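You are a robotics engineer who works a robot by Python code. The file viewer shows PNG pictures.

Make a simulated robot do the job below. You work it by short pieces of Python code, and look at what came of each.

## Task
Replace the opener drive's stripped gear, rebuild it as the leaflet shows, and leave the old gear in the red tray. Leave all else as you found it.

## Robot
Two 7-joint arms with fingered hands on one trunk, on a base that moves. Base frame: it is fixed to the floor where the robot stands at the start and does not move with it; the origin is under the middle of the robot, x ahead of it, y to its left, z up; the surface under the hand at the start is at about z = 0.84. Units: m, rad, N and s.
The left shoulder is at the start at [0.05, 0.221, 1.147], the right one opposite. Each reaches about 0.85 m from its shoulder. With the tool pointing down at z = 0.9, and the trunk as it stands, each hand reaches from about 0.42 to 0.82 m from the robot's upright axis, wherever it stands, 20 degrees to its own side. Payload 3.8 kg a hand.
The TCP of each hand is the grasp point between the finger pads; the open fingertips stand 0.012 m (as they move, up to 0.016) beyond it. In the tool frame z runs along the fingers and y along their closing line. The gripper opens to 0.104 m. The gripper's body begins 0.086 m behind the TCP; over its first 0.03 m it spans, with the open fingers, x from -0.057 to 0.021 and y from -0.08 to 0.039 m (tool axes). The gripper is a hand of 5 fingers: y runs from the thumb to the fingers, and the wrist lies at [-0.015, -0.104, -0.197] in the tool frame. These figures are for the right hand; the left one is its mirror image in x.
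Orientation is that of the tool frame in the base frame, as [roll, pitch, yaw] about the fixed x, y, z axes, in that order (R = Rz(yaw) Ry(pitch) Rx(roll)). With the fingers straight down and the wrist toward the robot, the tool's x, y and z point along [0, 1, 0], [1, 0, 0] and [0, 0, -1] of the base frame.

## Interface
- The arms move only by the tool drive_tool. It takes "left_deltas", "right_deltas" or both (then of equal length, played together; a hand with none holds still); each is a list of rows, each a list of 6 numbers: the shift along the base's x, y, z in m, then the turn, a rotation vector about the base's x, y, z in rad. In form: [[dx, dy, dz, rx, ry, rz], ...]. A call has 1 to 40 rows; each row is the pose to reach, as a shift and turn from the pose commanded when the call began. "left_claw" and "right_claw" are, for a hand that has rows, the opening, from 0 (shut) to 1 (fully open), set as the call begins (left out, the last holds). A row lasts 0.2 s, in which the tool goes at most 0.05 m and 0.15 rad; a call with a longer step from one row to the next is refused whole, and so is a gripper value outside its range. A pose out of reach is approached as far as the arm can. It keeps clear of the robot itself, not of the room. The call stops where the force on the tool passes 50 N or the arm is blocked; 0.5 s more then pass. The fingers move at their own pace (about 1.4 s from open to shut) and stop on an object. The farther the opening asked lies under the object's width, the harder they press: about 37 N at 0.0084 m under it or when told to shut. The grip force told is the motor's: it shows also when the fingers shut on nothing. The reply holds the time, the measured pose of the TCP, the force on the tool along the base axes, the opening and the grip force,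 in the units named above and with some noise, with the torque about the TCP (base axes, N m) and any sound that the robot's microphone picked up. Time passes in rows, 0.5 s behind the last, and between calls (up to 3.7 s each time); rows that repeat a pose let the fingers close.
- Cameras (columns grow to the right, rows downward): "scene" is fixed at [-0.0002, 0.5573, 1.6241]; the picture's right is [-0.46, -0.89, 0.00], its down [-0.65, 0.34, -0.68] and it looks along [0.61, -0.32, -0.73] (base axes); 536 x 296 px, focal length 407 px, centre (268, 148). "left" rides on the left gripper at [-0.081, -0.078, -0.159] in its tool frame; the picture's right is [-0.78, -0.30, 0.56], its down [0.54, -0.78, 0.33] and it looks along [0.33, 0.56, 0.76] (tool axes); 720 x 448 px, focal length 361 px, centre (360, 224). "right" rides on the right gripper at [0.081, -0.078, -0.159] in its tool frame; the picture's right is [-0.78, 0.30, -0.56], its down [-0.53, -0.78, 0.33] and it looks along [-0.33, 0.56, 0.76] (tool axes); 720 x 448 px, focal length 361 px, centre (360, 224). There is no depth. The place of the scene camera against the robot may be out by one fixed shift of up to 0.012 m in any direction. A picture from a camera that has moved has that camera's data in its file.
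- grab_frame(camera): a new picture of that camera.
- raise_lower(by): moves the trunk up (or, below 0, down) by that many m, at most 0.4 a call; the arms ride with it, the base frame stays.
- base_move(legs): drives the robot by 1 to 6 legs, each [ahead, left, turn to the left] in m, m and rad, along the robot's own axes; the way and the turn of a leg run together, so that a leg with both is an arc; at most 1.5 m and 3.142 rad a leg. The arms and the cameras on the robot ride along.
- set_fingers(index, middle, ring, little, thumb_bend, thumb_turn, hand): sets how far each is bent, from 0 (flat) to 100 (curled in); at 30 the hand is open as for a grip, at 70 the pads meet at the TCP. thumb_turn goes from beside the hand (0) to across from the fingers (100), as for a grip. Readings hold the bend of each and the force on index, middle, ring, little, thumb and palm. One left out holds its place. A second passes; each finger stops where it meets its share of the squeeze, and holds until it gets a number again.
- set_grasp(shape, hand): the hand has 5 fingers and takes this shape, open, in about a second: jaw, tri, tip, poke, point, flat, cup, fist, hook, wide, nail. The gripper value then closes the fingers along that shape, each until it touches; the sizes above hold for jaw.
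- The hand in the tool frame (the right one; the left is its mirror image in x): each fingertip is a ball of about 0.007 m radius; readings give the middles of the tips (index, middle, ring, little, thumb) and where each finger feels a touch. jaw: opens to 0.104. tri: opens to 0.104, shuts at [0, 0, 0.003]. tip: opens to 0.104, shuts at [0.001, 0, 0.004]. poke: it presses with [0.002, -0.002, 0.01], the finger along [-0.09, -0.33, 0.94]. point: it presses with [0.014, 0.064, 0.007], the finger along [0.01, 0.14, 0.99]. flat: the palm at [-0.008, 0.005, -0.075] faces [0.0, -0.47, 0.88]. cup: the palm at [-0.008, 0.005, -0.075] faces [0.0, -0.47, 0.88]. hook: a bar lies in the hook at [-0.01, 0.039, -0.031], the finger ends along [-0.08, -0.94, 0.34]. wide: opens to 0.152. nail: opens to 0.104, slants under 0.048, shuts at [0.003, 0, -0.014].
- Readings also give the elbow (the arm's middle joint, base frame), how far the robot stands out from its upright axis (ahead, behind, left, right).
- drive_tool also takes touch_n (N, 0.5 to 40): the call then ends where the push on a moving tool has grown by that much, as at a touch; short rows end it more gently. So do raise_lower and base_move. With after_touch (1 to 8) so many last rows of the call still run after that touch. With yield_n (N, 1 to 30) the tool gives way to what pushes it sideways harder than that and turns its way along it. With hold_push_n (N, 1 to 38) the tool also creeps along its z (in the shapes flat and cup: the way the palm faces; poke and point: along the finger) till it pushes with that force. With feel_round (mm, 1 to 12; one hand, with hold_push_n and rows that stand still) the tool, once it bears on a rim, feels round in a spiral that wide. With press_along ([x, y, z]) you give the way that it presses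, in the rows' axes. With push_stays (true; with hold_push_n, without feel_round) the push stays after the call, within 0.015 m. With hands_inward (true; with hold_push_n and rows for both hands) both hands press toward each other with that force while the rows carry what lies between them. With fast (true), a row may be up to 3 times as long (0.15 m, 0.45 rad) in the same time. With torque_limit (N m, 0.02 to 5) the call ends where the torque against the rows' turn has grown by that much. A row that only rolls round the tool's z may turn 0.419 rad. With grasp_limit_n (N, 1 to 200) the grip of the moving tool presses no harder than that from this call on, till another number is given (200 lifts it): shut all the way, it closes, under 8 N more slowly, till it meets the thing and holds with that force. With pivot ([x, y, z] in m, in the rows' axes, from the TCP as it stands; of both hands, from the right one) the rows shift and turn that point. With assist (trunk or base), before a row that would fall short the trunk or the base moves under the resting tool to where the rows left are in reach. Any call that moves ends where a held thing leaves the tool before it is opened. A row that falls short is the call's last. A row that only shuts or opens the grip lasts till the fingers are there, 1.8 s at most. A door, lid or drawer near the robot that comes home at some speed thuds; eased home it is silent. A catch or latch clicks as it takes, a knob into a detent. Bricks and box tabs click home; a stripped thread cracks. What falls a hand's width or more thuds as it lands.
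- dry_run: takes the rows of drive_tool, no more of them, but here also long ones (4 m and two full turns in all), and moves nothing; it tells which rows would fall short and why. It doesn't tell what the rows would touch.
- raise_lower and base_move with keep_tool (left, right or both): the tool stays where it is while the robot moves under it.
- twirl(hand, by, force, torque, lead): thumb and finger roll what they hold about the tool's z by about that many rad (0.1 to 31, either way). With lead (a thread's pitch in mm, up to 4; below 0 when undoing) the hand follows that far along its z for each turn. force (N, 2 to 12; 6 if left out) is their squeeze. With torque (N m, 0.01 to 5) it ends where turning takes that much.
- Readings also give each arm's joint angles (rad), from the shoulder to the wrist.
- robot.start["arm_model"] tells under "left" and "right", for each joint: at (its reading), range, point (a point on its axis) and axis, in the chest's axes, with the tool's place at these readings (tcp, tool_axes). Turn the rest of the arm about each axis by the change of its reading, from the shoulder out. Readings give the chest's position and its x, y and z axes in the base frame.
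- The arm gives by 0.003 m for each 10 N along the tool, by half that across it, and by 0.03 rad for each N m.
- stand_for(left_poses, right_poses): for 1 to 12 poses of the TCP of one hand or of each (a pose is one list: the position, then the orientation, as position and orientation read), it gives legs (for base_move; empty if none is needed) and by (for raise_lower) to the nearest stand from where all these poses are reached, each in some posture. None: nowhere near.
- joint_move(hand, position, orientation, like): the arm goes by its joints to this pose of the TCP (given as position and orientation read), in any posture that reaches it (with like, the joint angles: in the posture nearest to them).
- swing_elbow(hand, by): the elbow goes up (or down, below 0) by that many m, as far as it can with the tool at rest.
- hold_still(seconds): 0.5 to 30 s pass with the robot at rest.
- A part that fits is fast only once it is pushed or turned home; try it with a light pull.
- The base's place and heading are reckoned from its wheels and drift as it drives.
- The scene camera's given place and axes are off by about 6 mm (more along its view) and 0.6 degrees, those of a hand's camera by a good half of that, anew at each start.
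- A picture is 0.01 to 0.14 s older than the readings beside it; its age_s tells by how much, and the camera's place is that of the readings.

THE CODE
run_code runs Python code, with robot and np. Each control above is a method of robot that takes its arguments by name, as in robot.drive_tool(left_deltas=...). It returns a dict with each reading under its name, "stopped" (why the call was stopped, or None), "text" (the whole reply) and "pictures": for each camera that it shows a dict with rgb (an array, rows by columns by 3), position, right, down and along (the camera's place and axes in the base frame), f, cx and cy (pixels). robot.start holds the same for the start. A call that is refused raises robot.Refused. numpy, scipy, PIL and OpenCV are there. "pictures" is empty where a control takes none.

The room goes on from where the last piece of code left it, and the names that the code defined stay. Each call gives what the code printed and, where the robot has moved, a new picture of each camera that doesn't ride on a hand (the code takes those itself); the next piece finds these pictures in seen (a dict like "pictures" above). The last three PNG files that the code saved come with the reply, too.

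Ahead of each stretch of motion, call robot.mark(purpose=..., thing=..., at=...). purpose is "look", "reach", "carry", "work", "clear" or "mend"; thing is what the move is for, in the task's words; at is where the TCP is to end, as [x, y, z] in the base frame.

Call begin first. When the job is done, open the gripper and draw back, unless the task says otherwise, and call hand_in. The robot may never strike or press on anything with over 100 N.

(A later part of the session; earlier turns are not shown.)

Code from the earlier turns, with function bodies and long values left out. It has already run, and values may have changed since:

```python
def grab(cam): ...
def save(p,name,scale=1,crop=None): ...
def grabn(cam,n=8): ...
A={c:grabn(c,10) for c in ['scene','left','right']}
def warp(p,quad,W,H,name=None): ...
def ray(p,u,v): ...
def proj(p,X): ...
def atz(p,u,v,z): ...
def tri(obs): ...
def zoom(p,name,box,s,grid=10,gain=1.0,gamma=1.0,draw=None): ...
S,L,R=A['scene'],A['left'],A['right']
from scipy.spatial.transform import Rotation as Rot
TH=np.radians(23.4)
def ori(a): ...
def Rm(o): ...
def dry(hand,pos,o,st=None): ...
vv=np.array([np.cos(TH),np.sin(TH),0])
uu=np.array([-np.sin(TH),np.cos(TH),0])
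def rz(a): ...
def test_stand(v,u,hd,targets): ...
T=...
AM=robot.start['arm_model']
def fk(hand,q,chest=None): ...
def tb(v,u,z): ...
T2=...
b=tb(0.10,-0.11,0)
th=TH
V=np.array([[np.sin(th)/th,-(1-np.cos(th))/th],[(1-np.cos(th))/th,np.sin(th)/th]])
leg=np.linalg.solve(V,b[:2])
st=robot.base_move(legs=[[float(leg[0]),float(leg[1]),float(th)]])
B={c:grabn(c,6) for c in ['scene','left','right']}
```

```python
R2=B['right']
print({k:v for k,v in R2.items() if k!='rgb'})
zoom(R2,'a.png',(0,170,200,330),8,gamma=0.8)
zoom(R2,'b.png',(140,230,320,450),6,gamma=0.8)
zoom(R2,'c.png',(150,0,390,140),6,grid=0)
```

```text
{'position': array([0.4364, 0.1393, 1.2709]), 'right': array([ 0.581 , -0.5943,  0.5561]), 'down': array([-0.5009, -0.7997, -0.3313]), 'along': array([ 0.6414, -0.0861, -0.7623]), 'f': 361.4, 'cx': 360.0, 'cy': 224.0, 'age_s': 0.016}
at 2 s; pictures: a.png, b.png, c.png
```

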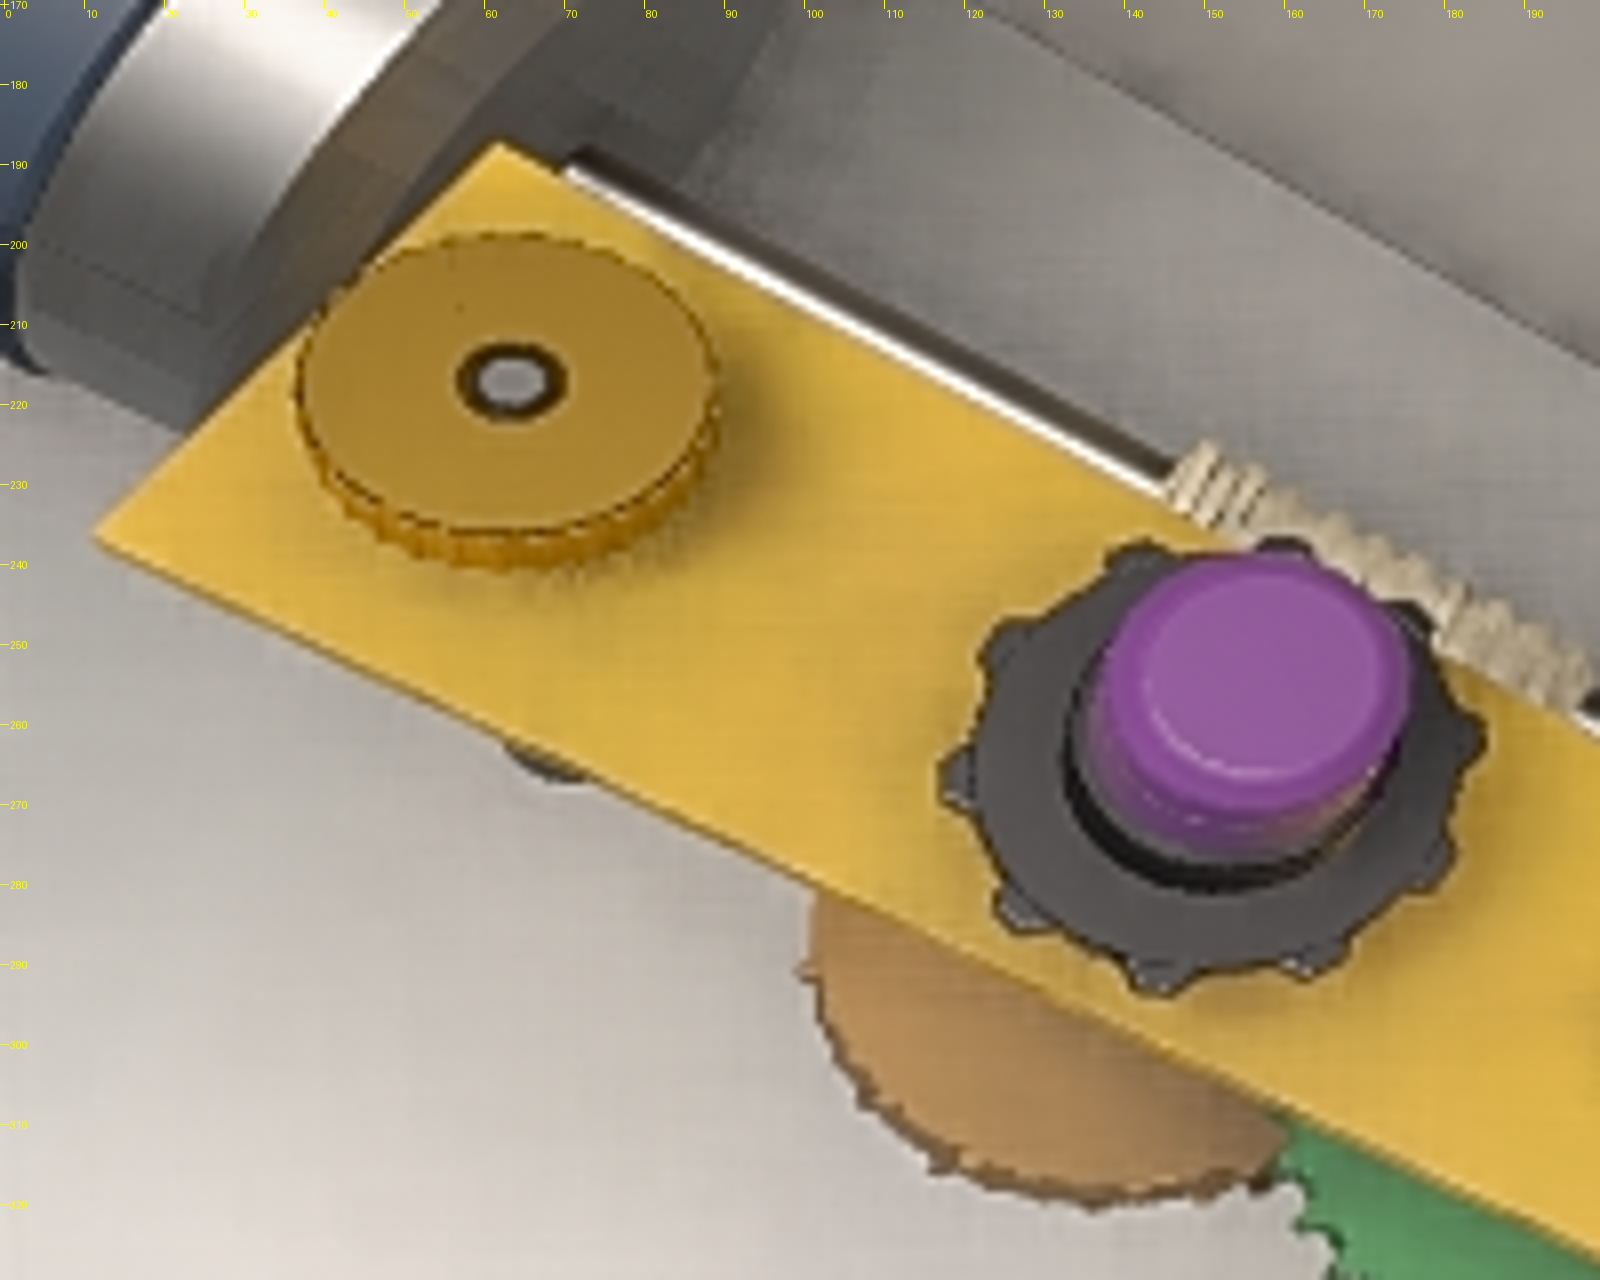

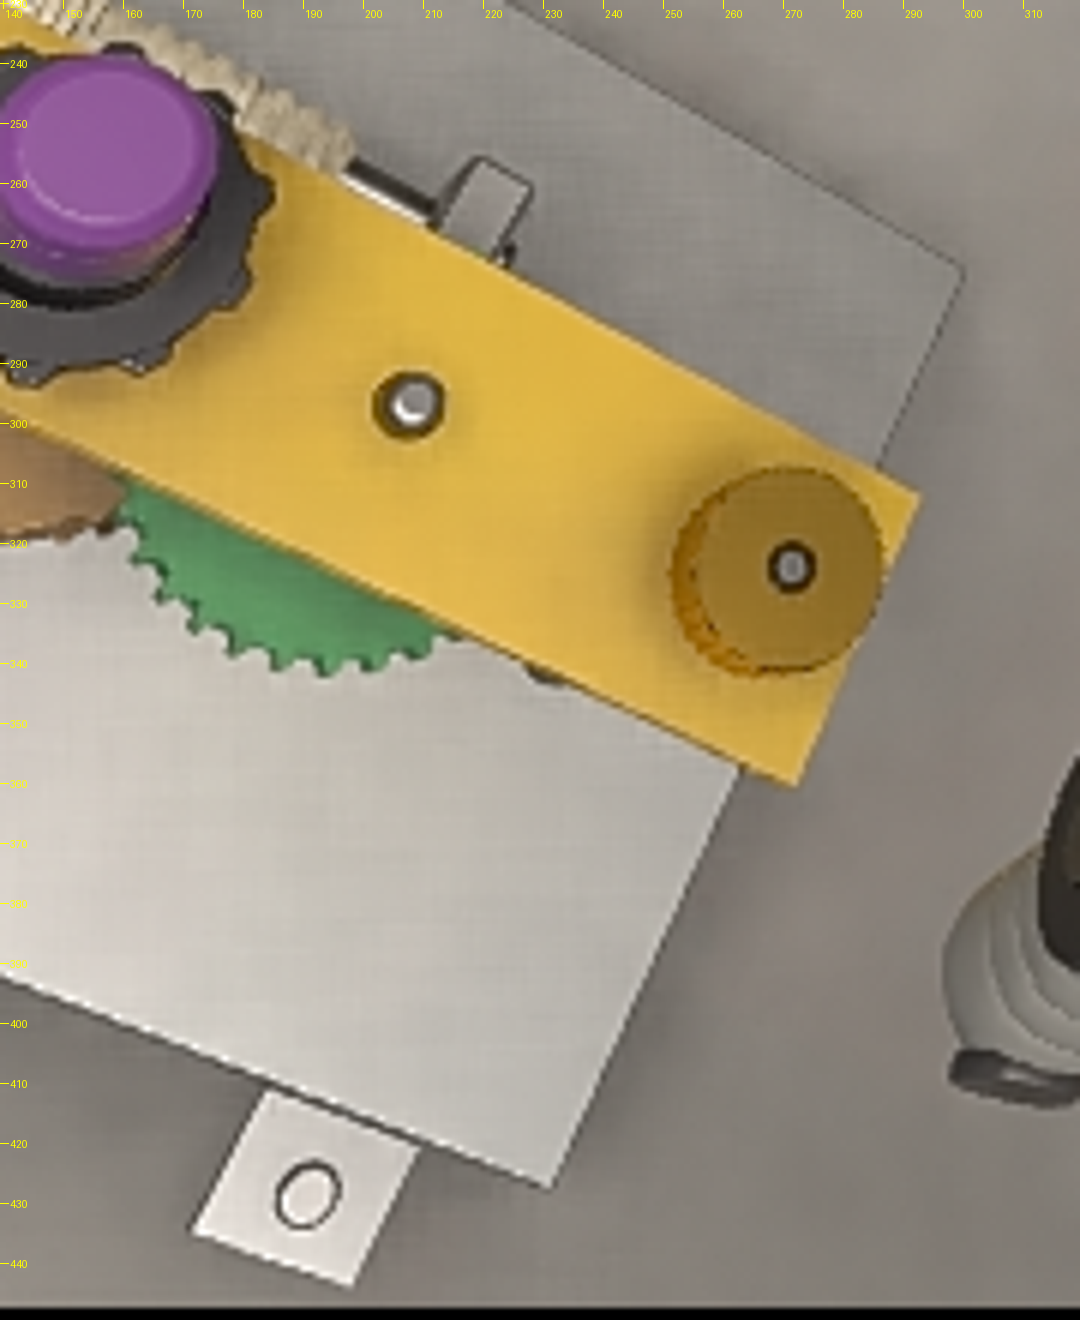

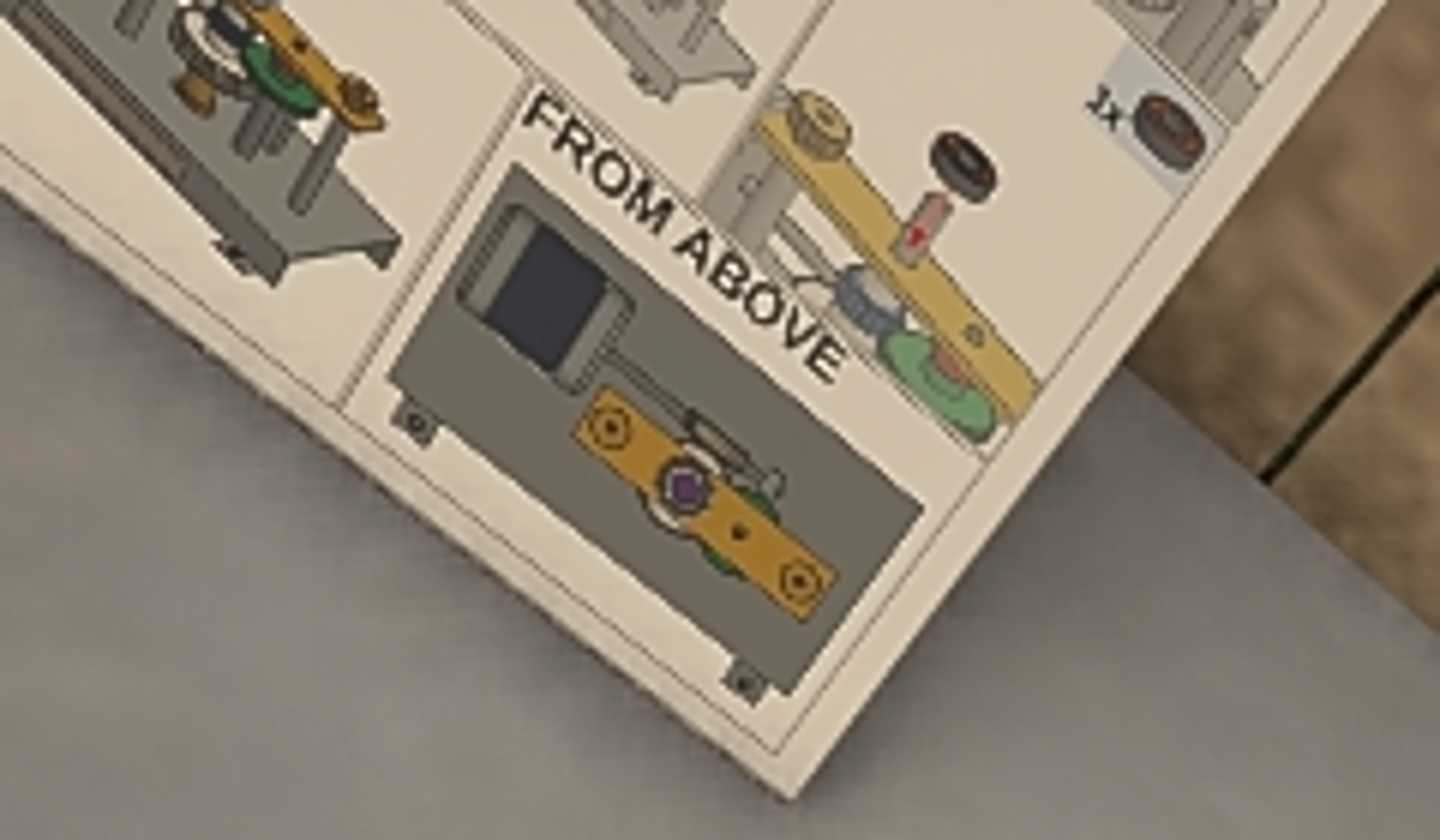

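```python
def Z(box,s,x,y): return box[0]+x/s-0.5, box[1]+y/s-0.5
F2={'idler':[(R,146.5,143.8),(R2,208.4,296.4),(L,665,39.3)],
'cap':[(R,73,95.5),(R2,156.8,253.8),(L,626,56.5)],
'nutR':[(R,216.5,154.3),(R2,271.6,323.8)],
'nutL':[(L,573.3,144.2),(R2,63.5,217.0)],
'brNL':[(L,588,182.5),(R2,10.8,236.3)],
'brFL':[(L,537,160.5),(R2,61.7,187)],
'brNR':[(R,230.3,187.3),(R2,272.5,360)],
'brFR':[(R,234.5,147),(R2,292.8,311.8)],
'baseFR':[(R,235.3,138.5),(R2,300,274.5),(L,613.3,18.3)],
'baseNR':[(R,221,270.5),(R2,231.3,427.5)],
'boltR':[(R,186,285),(R2,190.8,428.5)],
}
def vu(X): return np.array([X@vv,X@uu,X[2]])
for k,o in F2.items():
    X,e=tri(o);print(k,X,e,vu(X),tri(o[:2]) if len(o)==3 else '')
def circ(c,r,z=None,n=64):
    a=np.linspace(0,2*np.pi,n+1); z=c[2] if z is None else z
    return np.stack([c[0]+r*np.cos(a),c[1]+r*np.sin(a),np.full(n+1,z)],1)
```

```text
idler [0.5155 0.1391 0.9706] [0.0021, 0.0049, 0.0039] [ 0.5283 -0.0771  0.9706] (array([0.5226, 0.1419, 0.9571]), [0.0023, 0.0023])
cap [0.4969 0.1818 1.0076] [0.0022, 0.0047, 0.0036] [ 0.5283 -0.0305  1.0076] (array([0.5031, 0.1865, 0.9956]), [0.0023, 0.0023])
nutR [0.5439 0.0921 0.9713] [0.0023, 0.0023] [ 0.5358 -0.1314  0.9713] 
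nutL [0.4756 0.2379 0.9774] [0.0036, 0.0036] [0.531  0.0295 0.9774] 
brNL [0.448  0.2457 0.9612] [0.004, 0.004] [0.5087 0.0475 0.9612] 
brFL [0.4891 0.2636 0.962 ] [0.0033, 0.0033] [0.5536 0.0477 0.962 ] 
brNR [0.5304 0.0665 0.9578] [0.0023, 0.0023] [ 0.5132 -0.1496  0.9578] 
brFR [0.5711 0.0846 0.9576] [0.0021, 0.0021] [ 0.5577 -0.1491  0.9576] 
baseFR [0.641  0.095  0.8747] [0.0022, 0.0039, 0.0024] [ 0.626  -0.1674  0.8747] (array([0.6521, 0.0954, 0.8585]), [0.0021, 0.0021])
baseNR [0.4895 0.0248 0.8605] [0.0021, 0.0021] [ 0.4591 -0.1717  0.8605] 
boltR [0.4662 0.0461 0.83  ] [0.0022, 0.0022] [ 0.4462 -0.1428  0.83  ]
at 2 s; pictures: none, as the robot has not moved
```

```python
cap0=atz(R2,156.8,253.8,1.0105); print(cap0,vu(cap0))
for k,z in [('idler',.974),('nutR',.987),('nutL',.987),('brNL',.972),('brFL',.972),('brNR',.972),('brFR',.972)]:
    X=atz(*F2[k][1],z);print(k,X,vu(X))
ST=st
LOG=[]
def upd(r):
    global ST
    ST={**ST,**{k:v for k,v in r.items() if k not in('pictures',)}}
    LOG.append({k:v for k,v in r.items() if k!='pictures'})
    return r
def show(r,h='right'):
    keys=[h+'_'+k for k in ['position','orientation','force','ft_torque','width','finger_force','bend','finger forces','fingertips','joint angles']]
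    print('t',r.get('t'),'stopped',r.get('stopped'))
    for k in keys: print('  ',k,r.get(k))
    base=set(robot.start.keys())
    for k,v in r.items():
        if k not in base: print('  *',k,v)
    known=('t:','left_','right_','trunk travel','robot x','stands out','chest ')
    for ln in r['text'].split('\n'):
        if not ln.startswith(known): print('  >',ln)
robot.mark(purpose='reach',thing='purple cap',at=[float(cap0[0]),float(cap0[1]),1.0])
r=upd(robot.set_grasp(shape='tri',hand='right'));show(r)
```

```text
[0.501  0.1823 1.0105] [ 0.5322 -0.0316  1.0105]
idler [0.5195 0.1401 0.974 ] [ 0.5325 -0.0777  0.974 ]
nutR [0.5399 0.093  0.987 ] [ 0.5324 -0.1291  0.987 ]
nutL [0.4773 0.237  0.987 ] [0.5321 0.0279 0.987 ]
brNL [0.4508 0.2444 0.972 ] [0.5107 0.0453 0.972 ]
brFL [0.49   0.2617 0.972 ] [0.5537 0.0456 0.972 ]
brNR [0.5278 0.0682 0.972 ] [ 0.5114 -0.147   0.972 ]
brFR [0.5664 0.0856 0.972 ] [ 0.5539 -0.1464  0.972 ]
t 2.9 stopped None
   right_position [0.5387, 0.0962, 1.1133]
   right_orientation [-3.141, -0.001, 1.979]
   right_force [0.3, 0.5, 0.3]
   right_ft_torque [0.02, 0.02, -0.01]
   right_width 0.1021
   right_finger_force 0.1
   right_bend [31.0, 30.0, 92.0, 92.0, 30.0, 97.0]
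   right_finger forces [0.0, 0.0, 0.1, 0.1, 0.0, 0.0]
   right_fingertips [[0.0091, 0.0578, 0.0032], [-0.0091, 0.0596, 0.0042], [-0.0242, -0.007, -0.0496], [-0.0368, -0.0096, -0.0563], [0.0001, -0.0589, 0.0023]]
   right_joint angles [1.758, 0.464, -1.103, 2.051, -1.99, 1.943, -1.761]
at 3 s; pictures: scene
```

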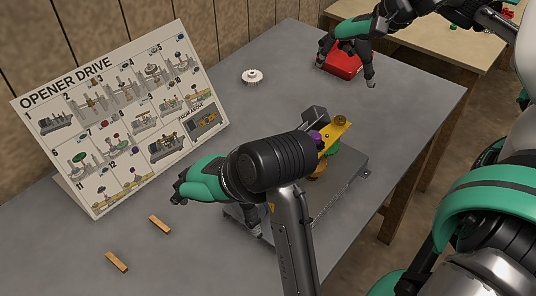

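```python
rs=[robot.grab_frame(camera='right') for _ in range(8)]
print(rs[0].keys()); print(rs[0]['text'])
for r in rs: print(r.get('right_position'),r.get('right_orientation'),r['pictures']['right']['position'],r['pictures']['right']['along'],r['pictures']['right']['right'])
print(np.std([r['pictures']['right']['rgb'].astype(float) for r in rs],0).mean())
save(rs[0]['pictures']['right'],'a.png',2)
print(fk('right',ST['right_joint angles'],ST)[:2])
```

```text
dict_keys(['stopped', 'text', 'taken', 'pictures'])
taken
None None [0.4339 0.1397 1.2723] [ 0.6431 -0.0865 -0.7609] [ 0.5803 -0.5933  0.5579]
None None [0.4339 0.1397 1.2723] [ 0.6431 -0.0865 -0.7609] [ 0.5803 -0.5933  0.5579]
None None [0.4339 0.1397 1.2723] [ 0.6431 -0.0865 -0.7609] [ 0.5803 -0.5933  0.5579]
None None [0.4339 0.1397 1.2723] [ 0.6431 -0.0865 -0.7609] [ 0.5803 -0.5933  0.5579]
None None [0.4339 0.1397 1.2723] [ 0.6431 -0.0865 -0.7609] [ 0.5803 -0.5933  0.5579]
None None [0.4339 0.1397 1.2723] [ 0.6431 -0.0865 -0.7609] [ 0.5803 -0.5933  0.5579]
None None [0.4339 0.1397 1.2723] [ 0.6431 -0.0865 -0.7609] [ 0.5803 -0.5933  0.5579]
None None [0.4339 0.1397 1.2723] [ 0.6431 -0.0865 -0.7609] [ 0.5803 -0.5933  0.5579]
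3.9313154297895285
(array([0.5375, 0.0956, 1.1124]), array([[-0.3962,  0.9182, -0.001 ],
       [ 0.9182,  0.3961, -0.    ],
       [ 0.0003, -0.0009, -1.    ]]))
at 3 s; pictures: a.png
```

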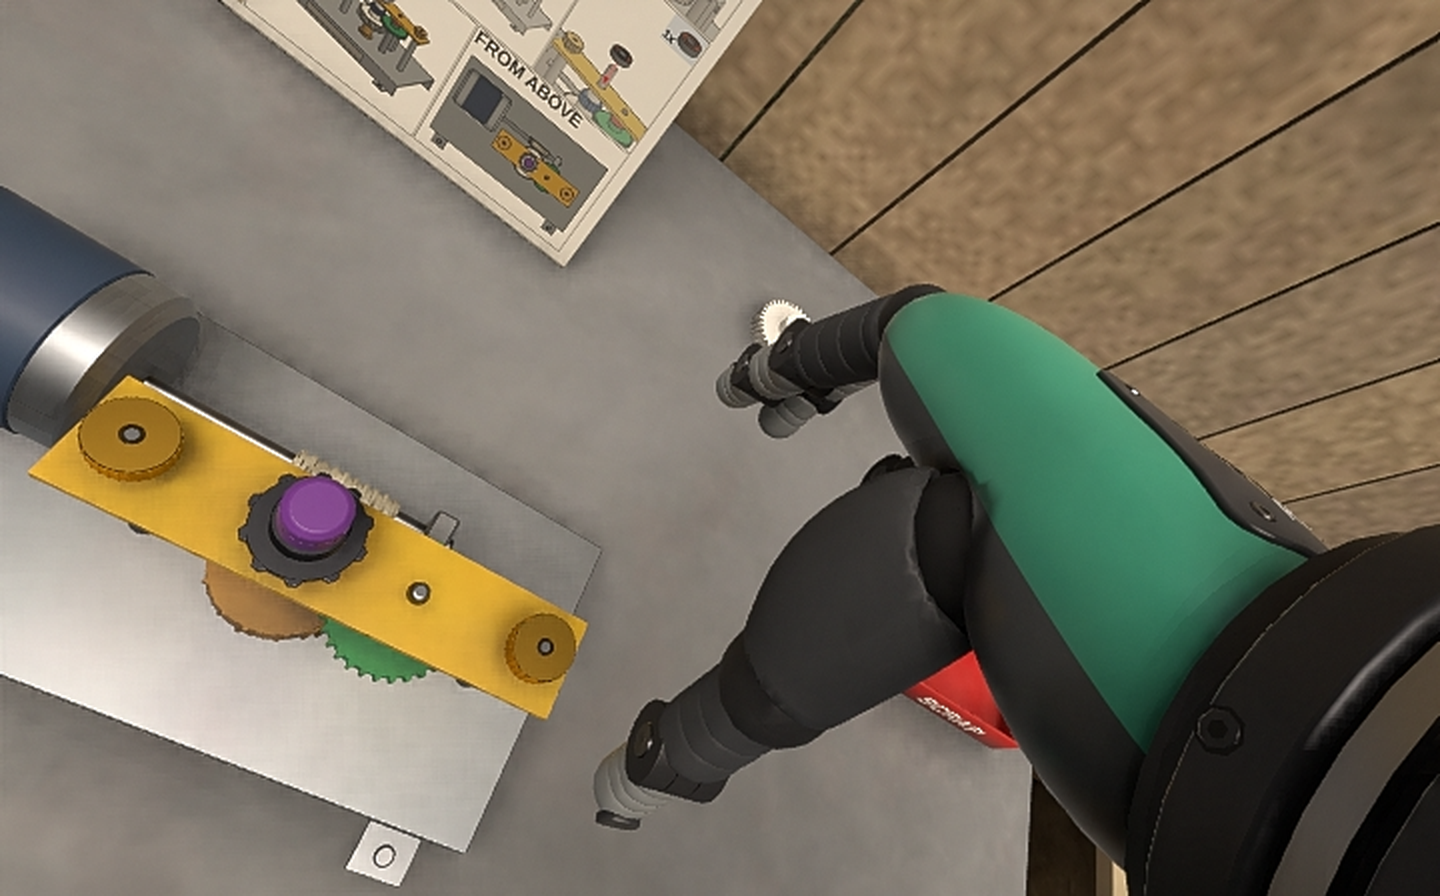

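```python
CAMS={'right':[],'left':[]}
def camR(p): return np.stack([p['right'],p['down'],p['along']],1)
def addcal(h,r,p):
    Rt=Rm(r[h+'_orientation']); CAMS[h].append((Rt.T@(p['position']-np.array(r[h+'_position'])),Rt.T@camR(p)))
def camtool(h):
    t=np.mean([c[0] for c in CAMS[h]],0); Rc=Rot.from_matrix([c[1] for c in CAMS[h]]).mean().as_matrix(); return t,Rc
addcal('right',robot.start,A['right']);addcal('left',robot.start,A['left']);addcal('right',ST,rs[0]['pictures']['right'])
def toolpose(h,p=None):
    p=p or grab(h); t,Rc=camtool(h); Rt=Rot.from_matrix(camR(p)@Rc.T).as_matrix(); return p['position']-Rt@t,Rt
def path(pts,rad=0.03):
    pts=[np.array(p,float) for p in pts]; out=[pts[0]]
    for i in range(1,len(pts)-1):
        a,b,c=pts[i-1],pts[i],pts[i+1]; la,lc=np.linalg.norm(a-b),np.linalg.norm(c-b)
        if la<1e-6 or lc<1e-6: continue
        r_=min(rad,la*(0.5 if i>1 else 0.7),lc*(0.5 if i<len(pts)-2 else 0.7)); p0=b+(a-b)/la*r_; p1=b+(c-b)/lc*r_
        for t in np.linspace(0,1,12): out.append((1-t)**2*p0+2*t*(1-t)*b+t*t*p1)
    out.append(pts[-1]); return np.array(out)
def rows_for(h,wps,Rg=None,step=0.04,v0=0.012,v1=0.008,acc=0.012,rad=0.03,hold=0,rotspan=(0,1)):
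    p0,R0=toolpose(h); Pth=path([p0]+list(wps),rad)
    s=np.r_[0,np.cumsum(np.linalg.norm(np.diff(Pth,axis=0),axis=1))]; Ltot=s[-1]
    rv=np.zeros(3) if Rg is None else Rot.from_matrix(Rg@R0.T).as_rotvec()
    ang=np.linalg.norm(rv)
    if ang>0.02: step=min(step,Ltot*(rotspan[1]-rotspan[0])/(ang/0.13))
    n=1
    while True:
        d=np.array([min(step,v0+acc*i,v1+acc*(n-1-i)) for i in range(n)])
        if d.sum()>=Ltot-1e-9: break
        n+=1
    ss=np.cumsum(d)*Ltot/d.sum()
    rows=[]
    for x in ss:
        p=np.array([np.interp(x,s,Pth[:,k]) for k in range(3)]); f=np.clip((x/max(Ltot,1e-9)-rotspan[0])/(rotspan[1]-rotspan[0]),0,1)
        rows.append([float(a) for a in np.r_[p-p0,rv*f]])
    return rows+[rows[-1]]*hold
def go(h,wps,Rg=None,claw=None,quiet=False,pk={},**kw):
    rows=rows_for(h,wps,Rg,**pk); a={h+'_deltas':rows}
    if claw is not None: a[h+'_claw']=float(claw)
    r=upd(robot.drive_tool(**a,**kw))
    p=grab(h); addcal(h,r,p)
    if not quiet:
        show(r,h); tp=toolpose(h,p); print('   rows',len(rows),'campose',tp[0],'vu',vu(tp[0]),'err',tp[0]-np.array(wps[-1]))
    return r
def mark(purpose,thing,at): robot.mark(purpose=purpose,thing=thing,at=[round(float(x),4) for x in at])
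RD=Rm(ori(TH))
V0=grabn('right',6)
r=go('right',[np.array([cap0[0],cap0[1],1.05])],RD,claw=0.5)
print(r['pictures'].keys())
V1=grabn('right',6); save(V1,'a.png',2)
print(CAMS['right'])
```

```text
t 4.6 stopped None
   right_position [0.4987, 0.1805, 1.0498]
   right_orientation [-3.141, -0.001, 1.979]
   right_force [-0.4, -1.0, 0.0]
   right_ft_torque [-0.01, 0.01, 0.02]
   right_width 0.0512
   right_finger_force 0.0
   right_bend [50.0, 50.0, 95.0, 96.0, 51.0, 100.0]
   right_finger forces [0.0, 0.0, 0.1, 0.0, 0.1, 0.0]
   right_fingertips [[0.009, 0.0323, 0.0047], [-0.0084, 0.0322, 0.0035], [-0.0252, -0.0071, -0.0544], [-0.0353, -0.0087, -0.0623], [-0.0003, -0.035, 0.0029]]
   right_joint angles [1.906, 0.243, -1.45, 1.908, -1.981, 1.714, -1.532]
  * right joints allow a turn about the tool's z of [2.094, -1.222]
  > right joints allow a turn about the tool's z of: [2.094, -1.222]
   rows 6 campose [0.4996 0.1807 1.0489] vu [ 0.5302 -0.0326  1.0489] err [-0.0014 -0.0016 -0.0011]
dict_keys([])
[(array([ 0.0828, -0.08  , -0.1583]), array([[-0.7759, -0.5347, -0.3352],
       [ 0.2959, -0.7774,  0.5551],
       [-0.5573,  0.3313,  0.7613]])), (array([ 0.0817, -0.079 , -0.1589]), array([[-0.7744, -0.5366, -0.3354],
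       [ 0.2968, -0.7763,  0.5564],
       [-0.5589,  0.3312,  0.7602]])), (array([ 0.0819, -0.078 , -0.1574]), array([[-0.7755, -0.5351, -0.3351],
       [ 0.2964, -0.7772,  0.555 ],
       [-0.5574,  0.3311,  0.7613]]))]
at 5 s; pictures: scene, a.png
```

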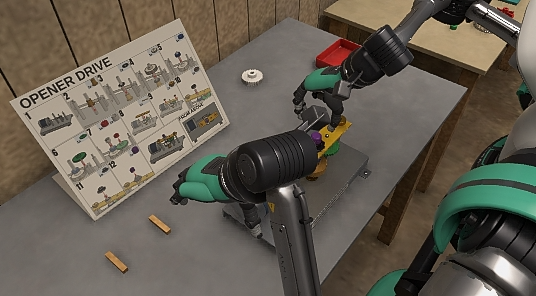

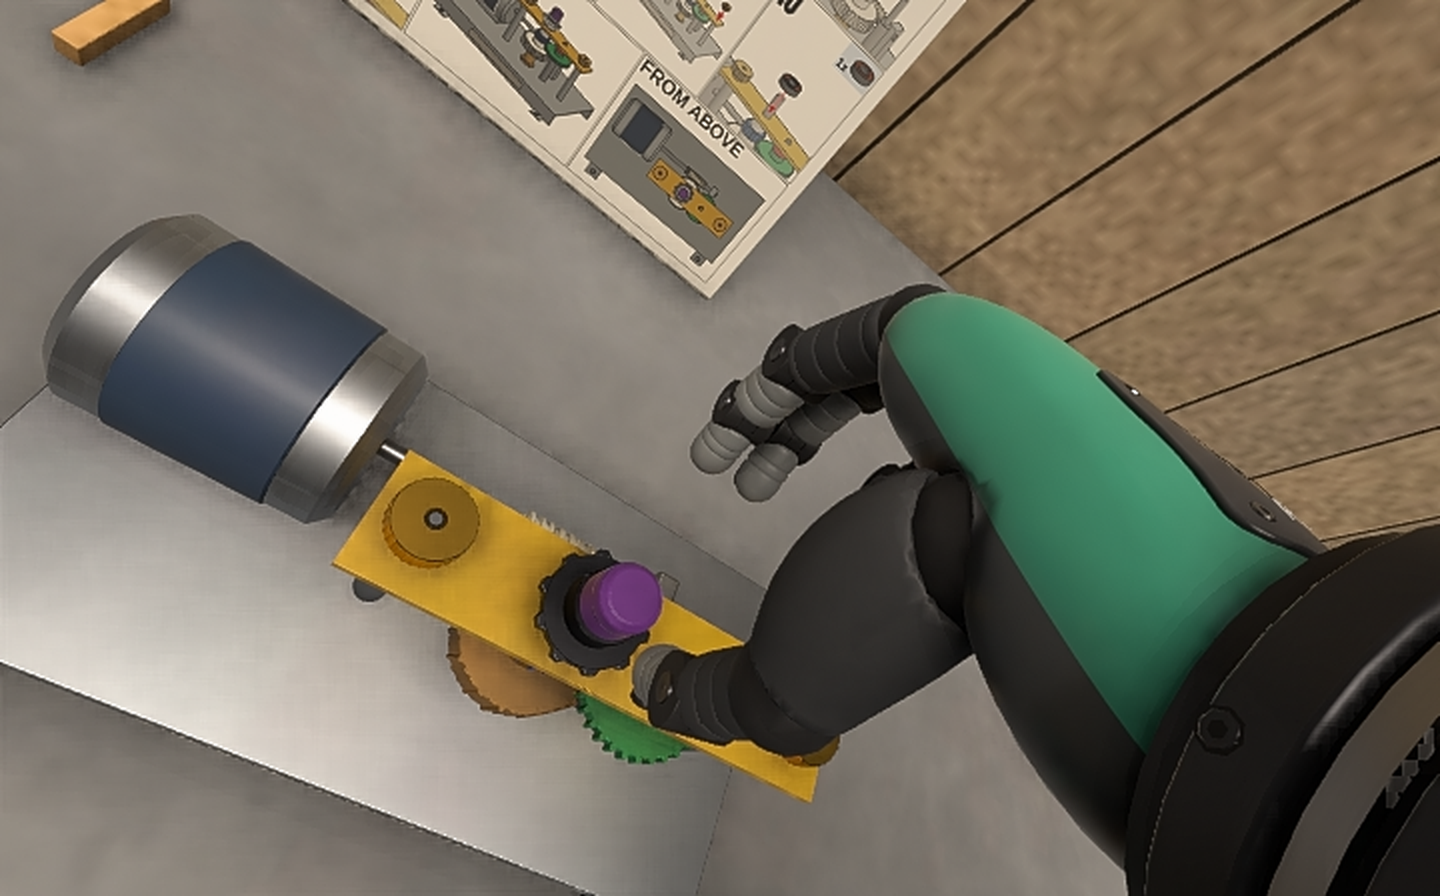

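```python
tp,Rt=toolpose('right',V1)
ft=np.array(ST['right_fingertips'])
def sph(p,c,r):
    d=c-p['position'];d/=np.linalg.norm(d);e1=np.cross(d,[0,0,1.]);e1/=np.linalg.norm(e1);e2=np.cross(d,e1)
    a=np.linspace(0,2*np.pi,40);return c+r*(np.outer(np.cos(a),e1)+np.outer(np.sin(a),e2))
dr=[(sph(V1,tp+Rt@f,0.007),(255,0,0)) for f in ft[[0,1,4]]]
zoom(V1,'a.png',(250,200,420,370),8,gamma=0.8,draw=dr)
zoom(V1,'b.png',(155,215,265,305),12,gamma=0.8)
zoom(V0,'c.png',(0,170,200,330),8,gamma=0.8)
```

```text
at 5 s; pictures: a.png, b.png, c.png
```

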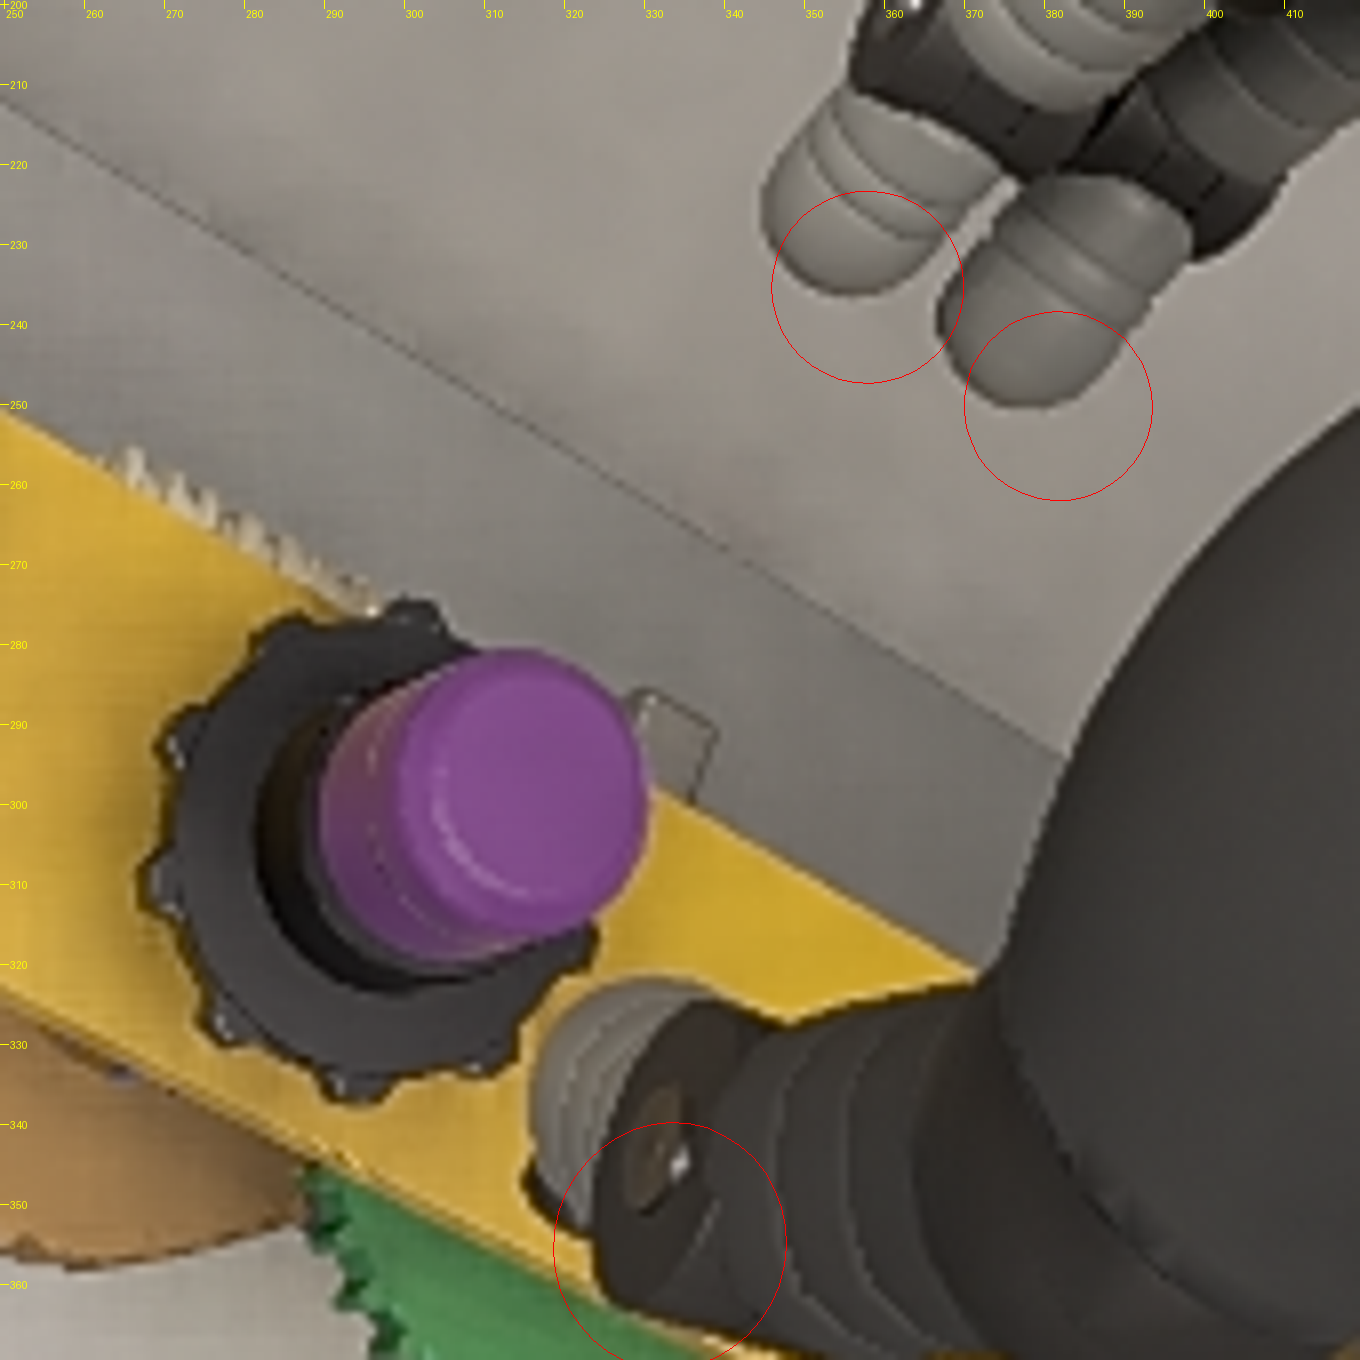

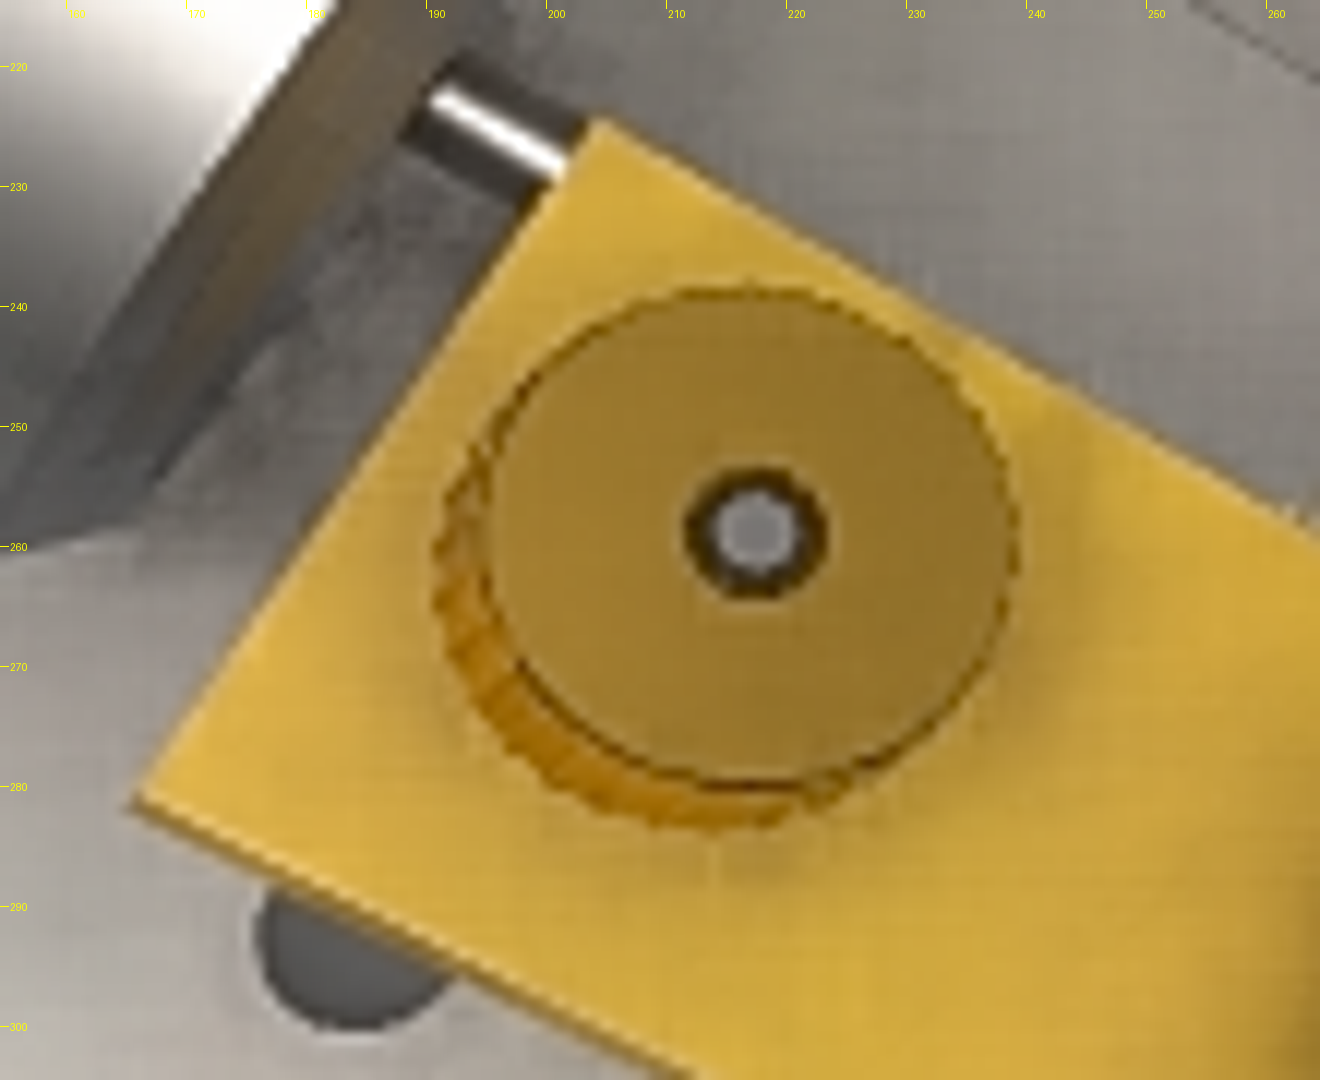

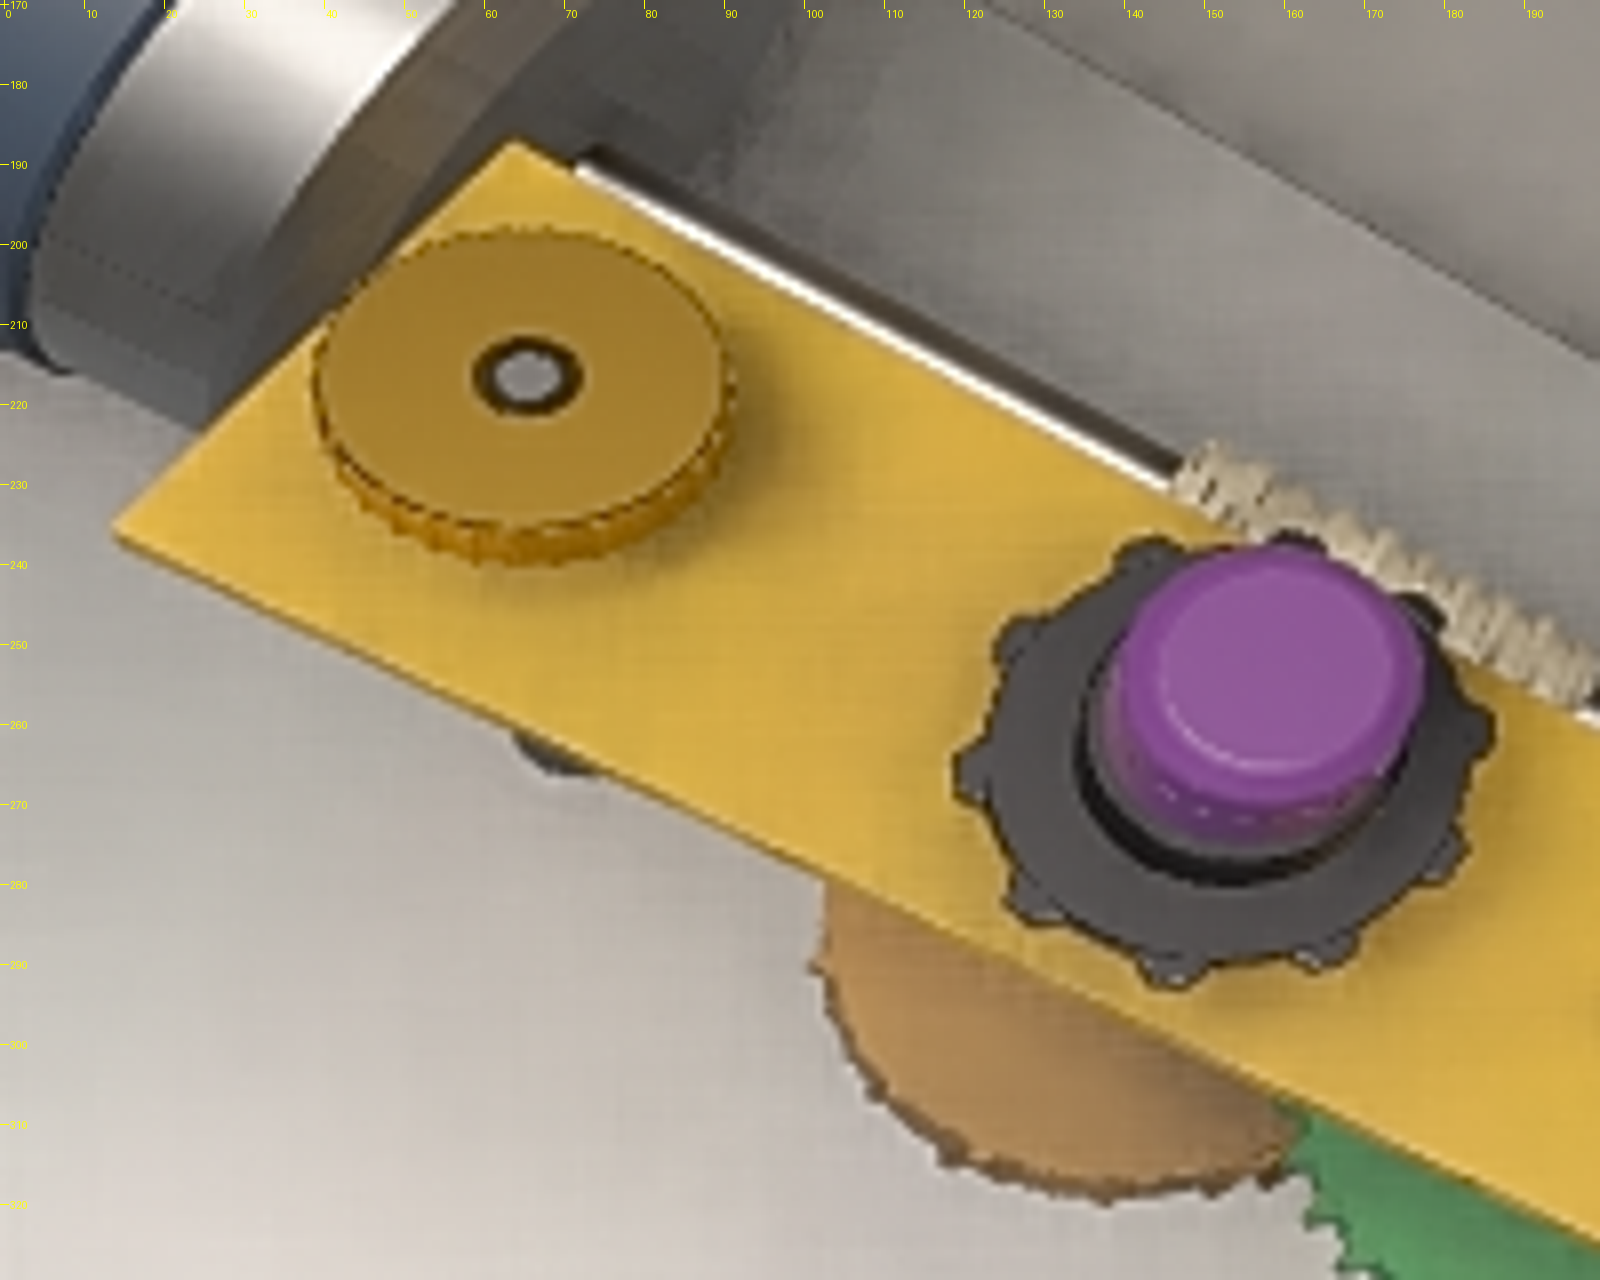

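```python
from scipy.ndimage import map_coordinates, gaussian_filter
from scipy.optimize import least_squares
def samp(p,uv,sig=0.6):
    key='_s%g'%sig
    if key not in p: p[key]=np.stack([gaussian_filter(np.asarray(p['rgb'],float)[...,c],sig) for c in range(3)],-1)
    im=p[key]; uv=np.asarray(uv)
    return np.stack([map_coordinates(im[...,c],[uv[...,1],uv[...,0]],order=1,mode='nearest') for c in range(3)],-1)
def edges(p,uv,nrm,w=3.0,sig=0.6):
    t=np.arange(-w,w+0.01,0.1); S_=samp(p,uv[:,None,:]+t[None,:,None]*nrm[:,None,:],sig)
    g=np.linalg.norm(S_[:,10:]-S_[:,:-10],axis=-1); tt=t[5:-5]
    g=gaussian_filter(g,(0,3)); i=g.argmax(1); return uv+tt[i][:,None]*nrm,g.max(1),tt[i]
def lineedge(p,a,b,w=4,n=60):
    a=np.array(a,float);b=np.array(b,float);d=(b-a)/np.linalg.norm(b-a);nr=np.array([-d[1],d[0]])
    uv=a+np.linspace(0,1,n)[:,None]*(b-a); e,g,t=edges(p,uv,np.tile(nr,(n,1)),w); return e,g,t
e,g,t=lineedge(R,(2,357),(255,355.5),5); print(np.round(t,1))
e,g,t=lineedge(V1,(2,331),(290,445),5); print(np.round(t,1))
e,g,t=lineedge(V0,(2,338),(165,402),5); print(np.round(t,1))
tp,Rt=toolpose('right',V0)
ft0=np.array([[0.0091, 0.0578, 0.0032], [-0.0091, 0.0596, 0.0042],[0.0001, -0.0589, 0.0023]])
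dr=[(sph(V0,tp+Rt@f,0.007),(255,0,0)) for f in ft0]
zoom(V0,'a.png',(345,160,425,230),14,gamma=0.8,draw=dr)
zoom(V0,'b.png',(280,350,360,430),14,gamma=0.8,draw=dr)
```

```text
[-0.  -0.  -0.1 -0.1 -0.2 -0.2 -0.1 -0.1 -0.1  0.4  0.5  0.5  0.4 -0.  -0.2 -0.2 -0.2 -0.3 -0.2 -0.3 -0.3 -0.3 -0.4 -0.8 -0.8 -0.7 -0.7 -0.7 -0.6 -0.1 -0.3
 -0.4 -0.5 -0.6 -0.7 -0.7 -0.7 -0.8 -0.8 -0.8 -0.8 -0.9 -0.9 -1.2 -1.4 -1.4 -1.2 -1.3 -1.3 -1.1 -1.1 -1.1 -1.2 -1.2 -1.3 -1.3 -1.3 -1.3 -1.2 -1.2]
[ 0.5  0.4  0.4  0.2  0.1  0.2  0.3  0.2  0.2  0.2  0.2  0.2  0.3  0.4  0.3  0.3 -0.  -0.1 -0.1 -0.1 -0.1 -0.1 -0.1 -0.   0.1  0.1 -0.  -0.1 -0.  -0.  -0.1
 -0.2 -0.2 -0.2 -0.2 -0.2 -0.2 -0.2 -0.2 -0.2 -0.5 -0.6 -0.6 -0.5 -0.5 -0.4 -0.4 -0.3 -0.3 -0.3 -0.4 -0.5 -0.3 -0.2 -0.2 -0.6 -0.7 -0.7 -0.6 -0.5]
[-0.6 -0.6 -0.7 -0.8 -0.8 -0.9 -0.9 -0.5 -0.9 -0.9 -0.7 -0.8 -0.6 -0.8 -0.9 -0.8 -1.  -0.9 -1.  -1.1 -1.1 -1.1 -0.9 -0.8 -0.9 -0.9 -0.9 -1.  -1.  -1.1 -1.1
 -1.1 -1.3 -1.2 -1.3 -1.4 -1.1 -1.2 -1.1 -1.  -1.2 -1.2 -1.2 -1.3 -1.2 -1.4 -1.5 -1.4 -1.6 -1.4 -1.4 -1.4 -1.3 -1.4 -1.3 -1.3 -1.5 -1.4 -1.5 -1.6]
at 5 s; pictures: a.png, b.png
```

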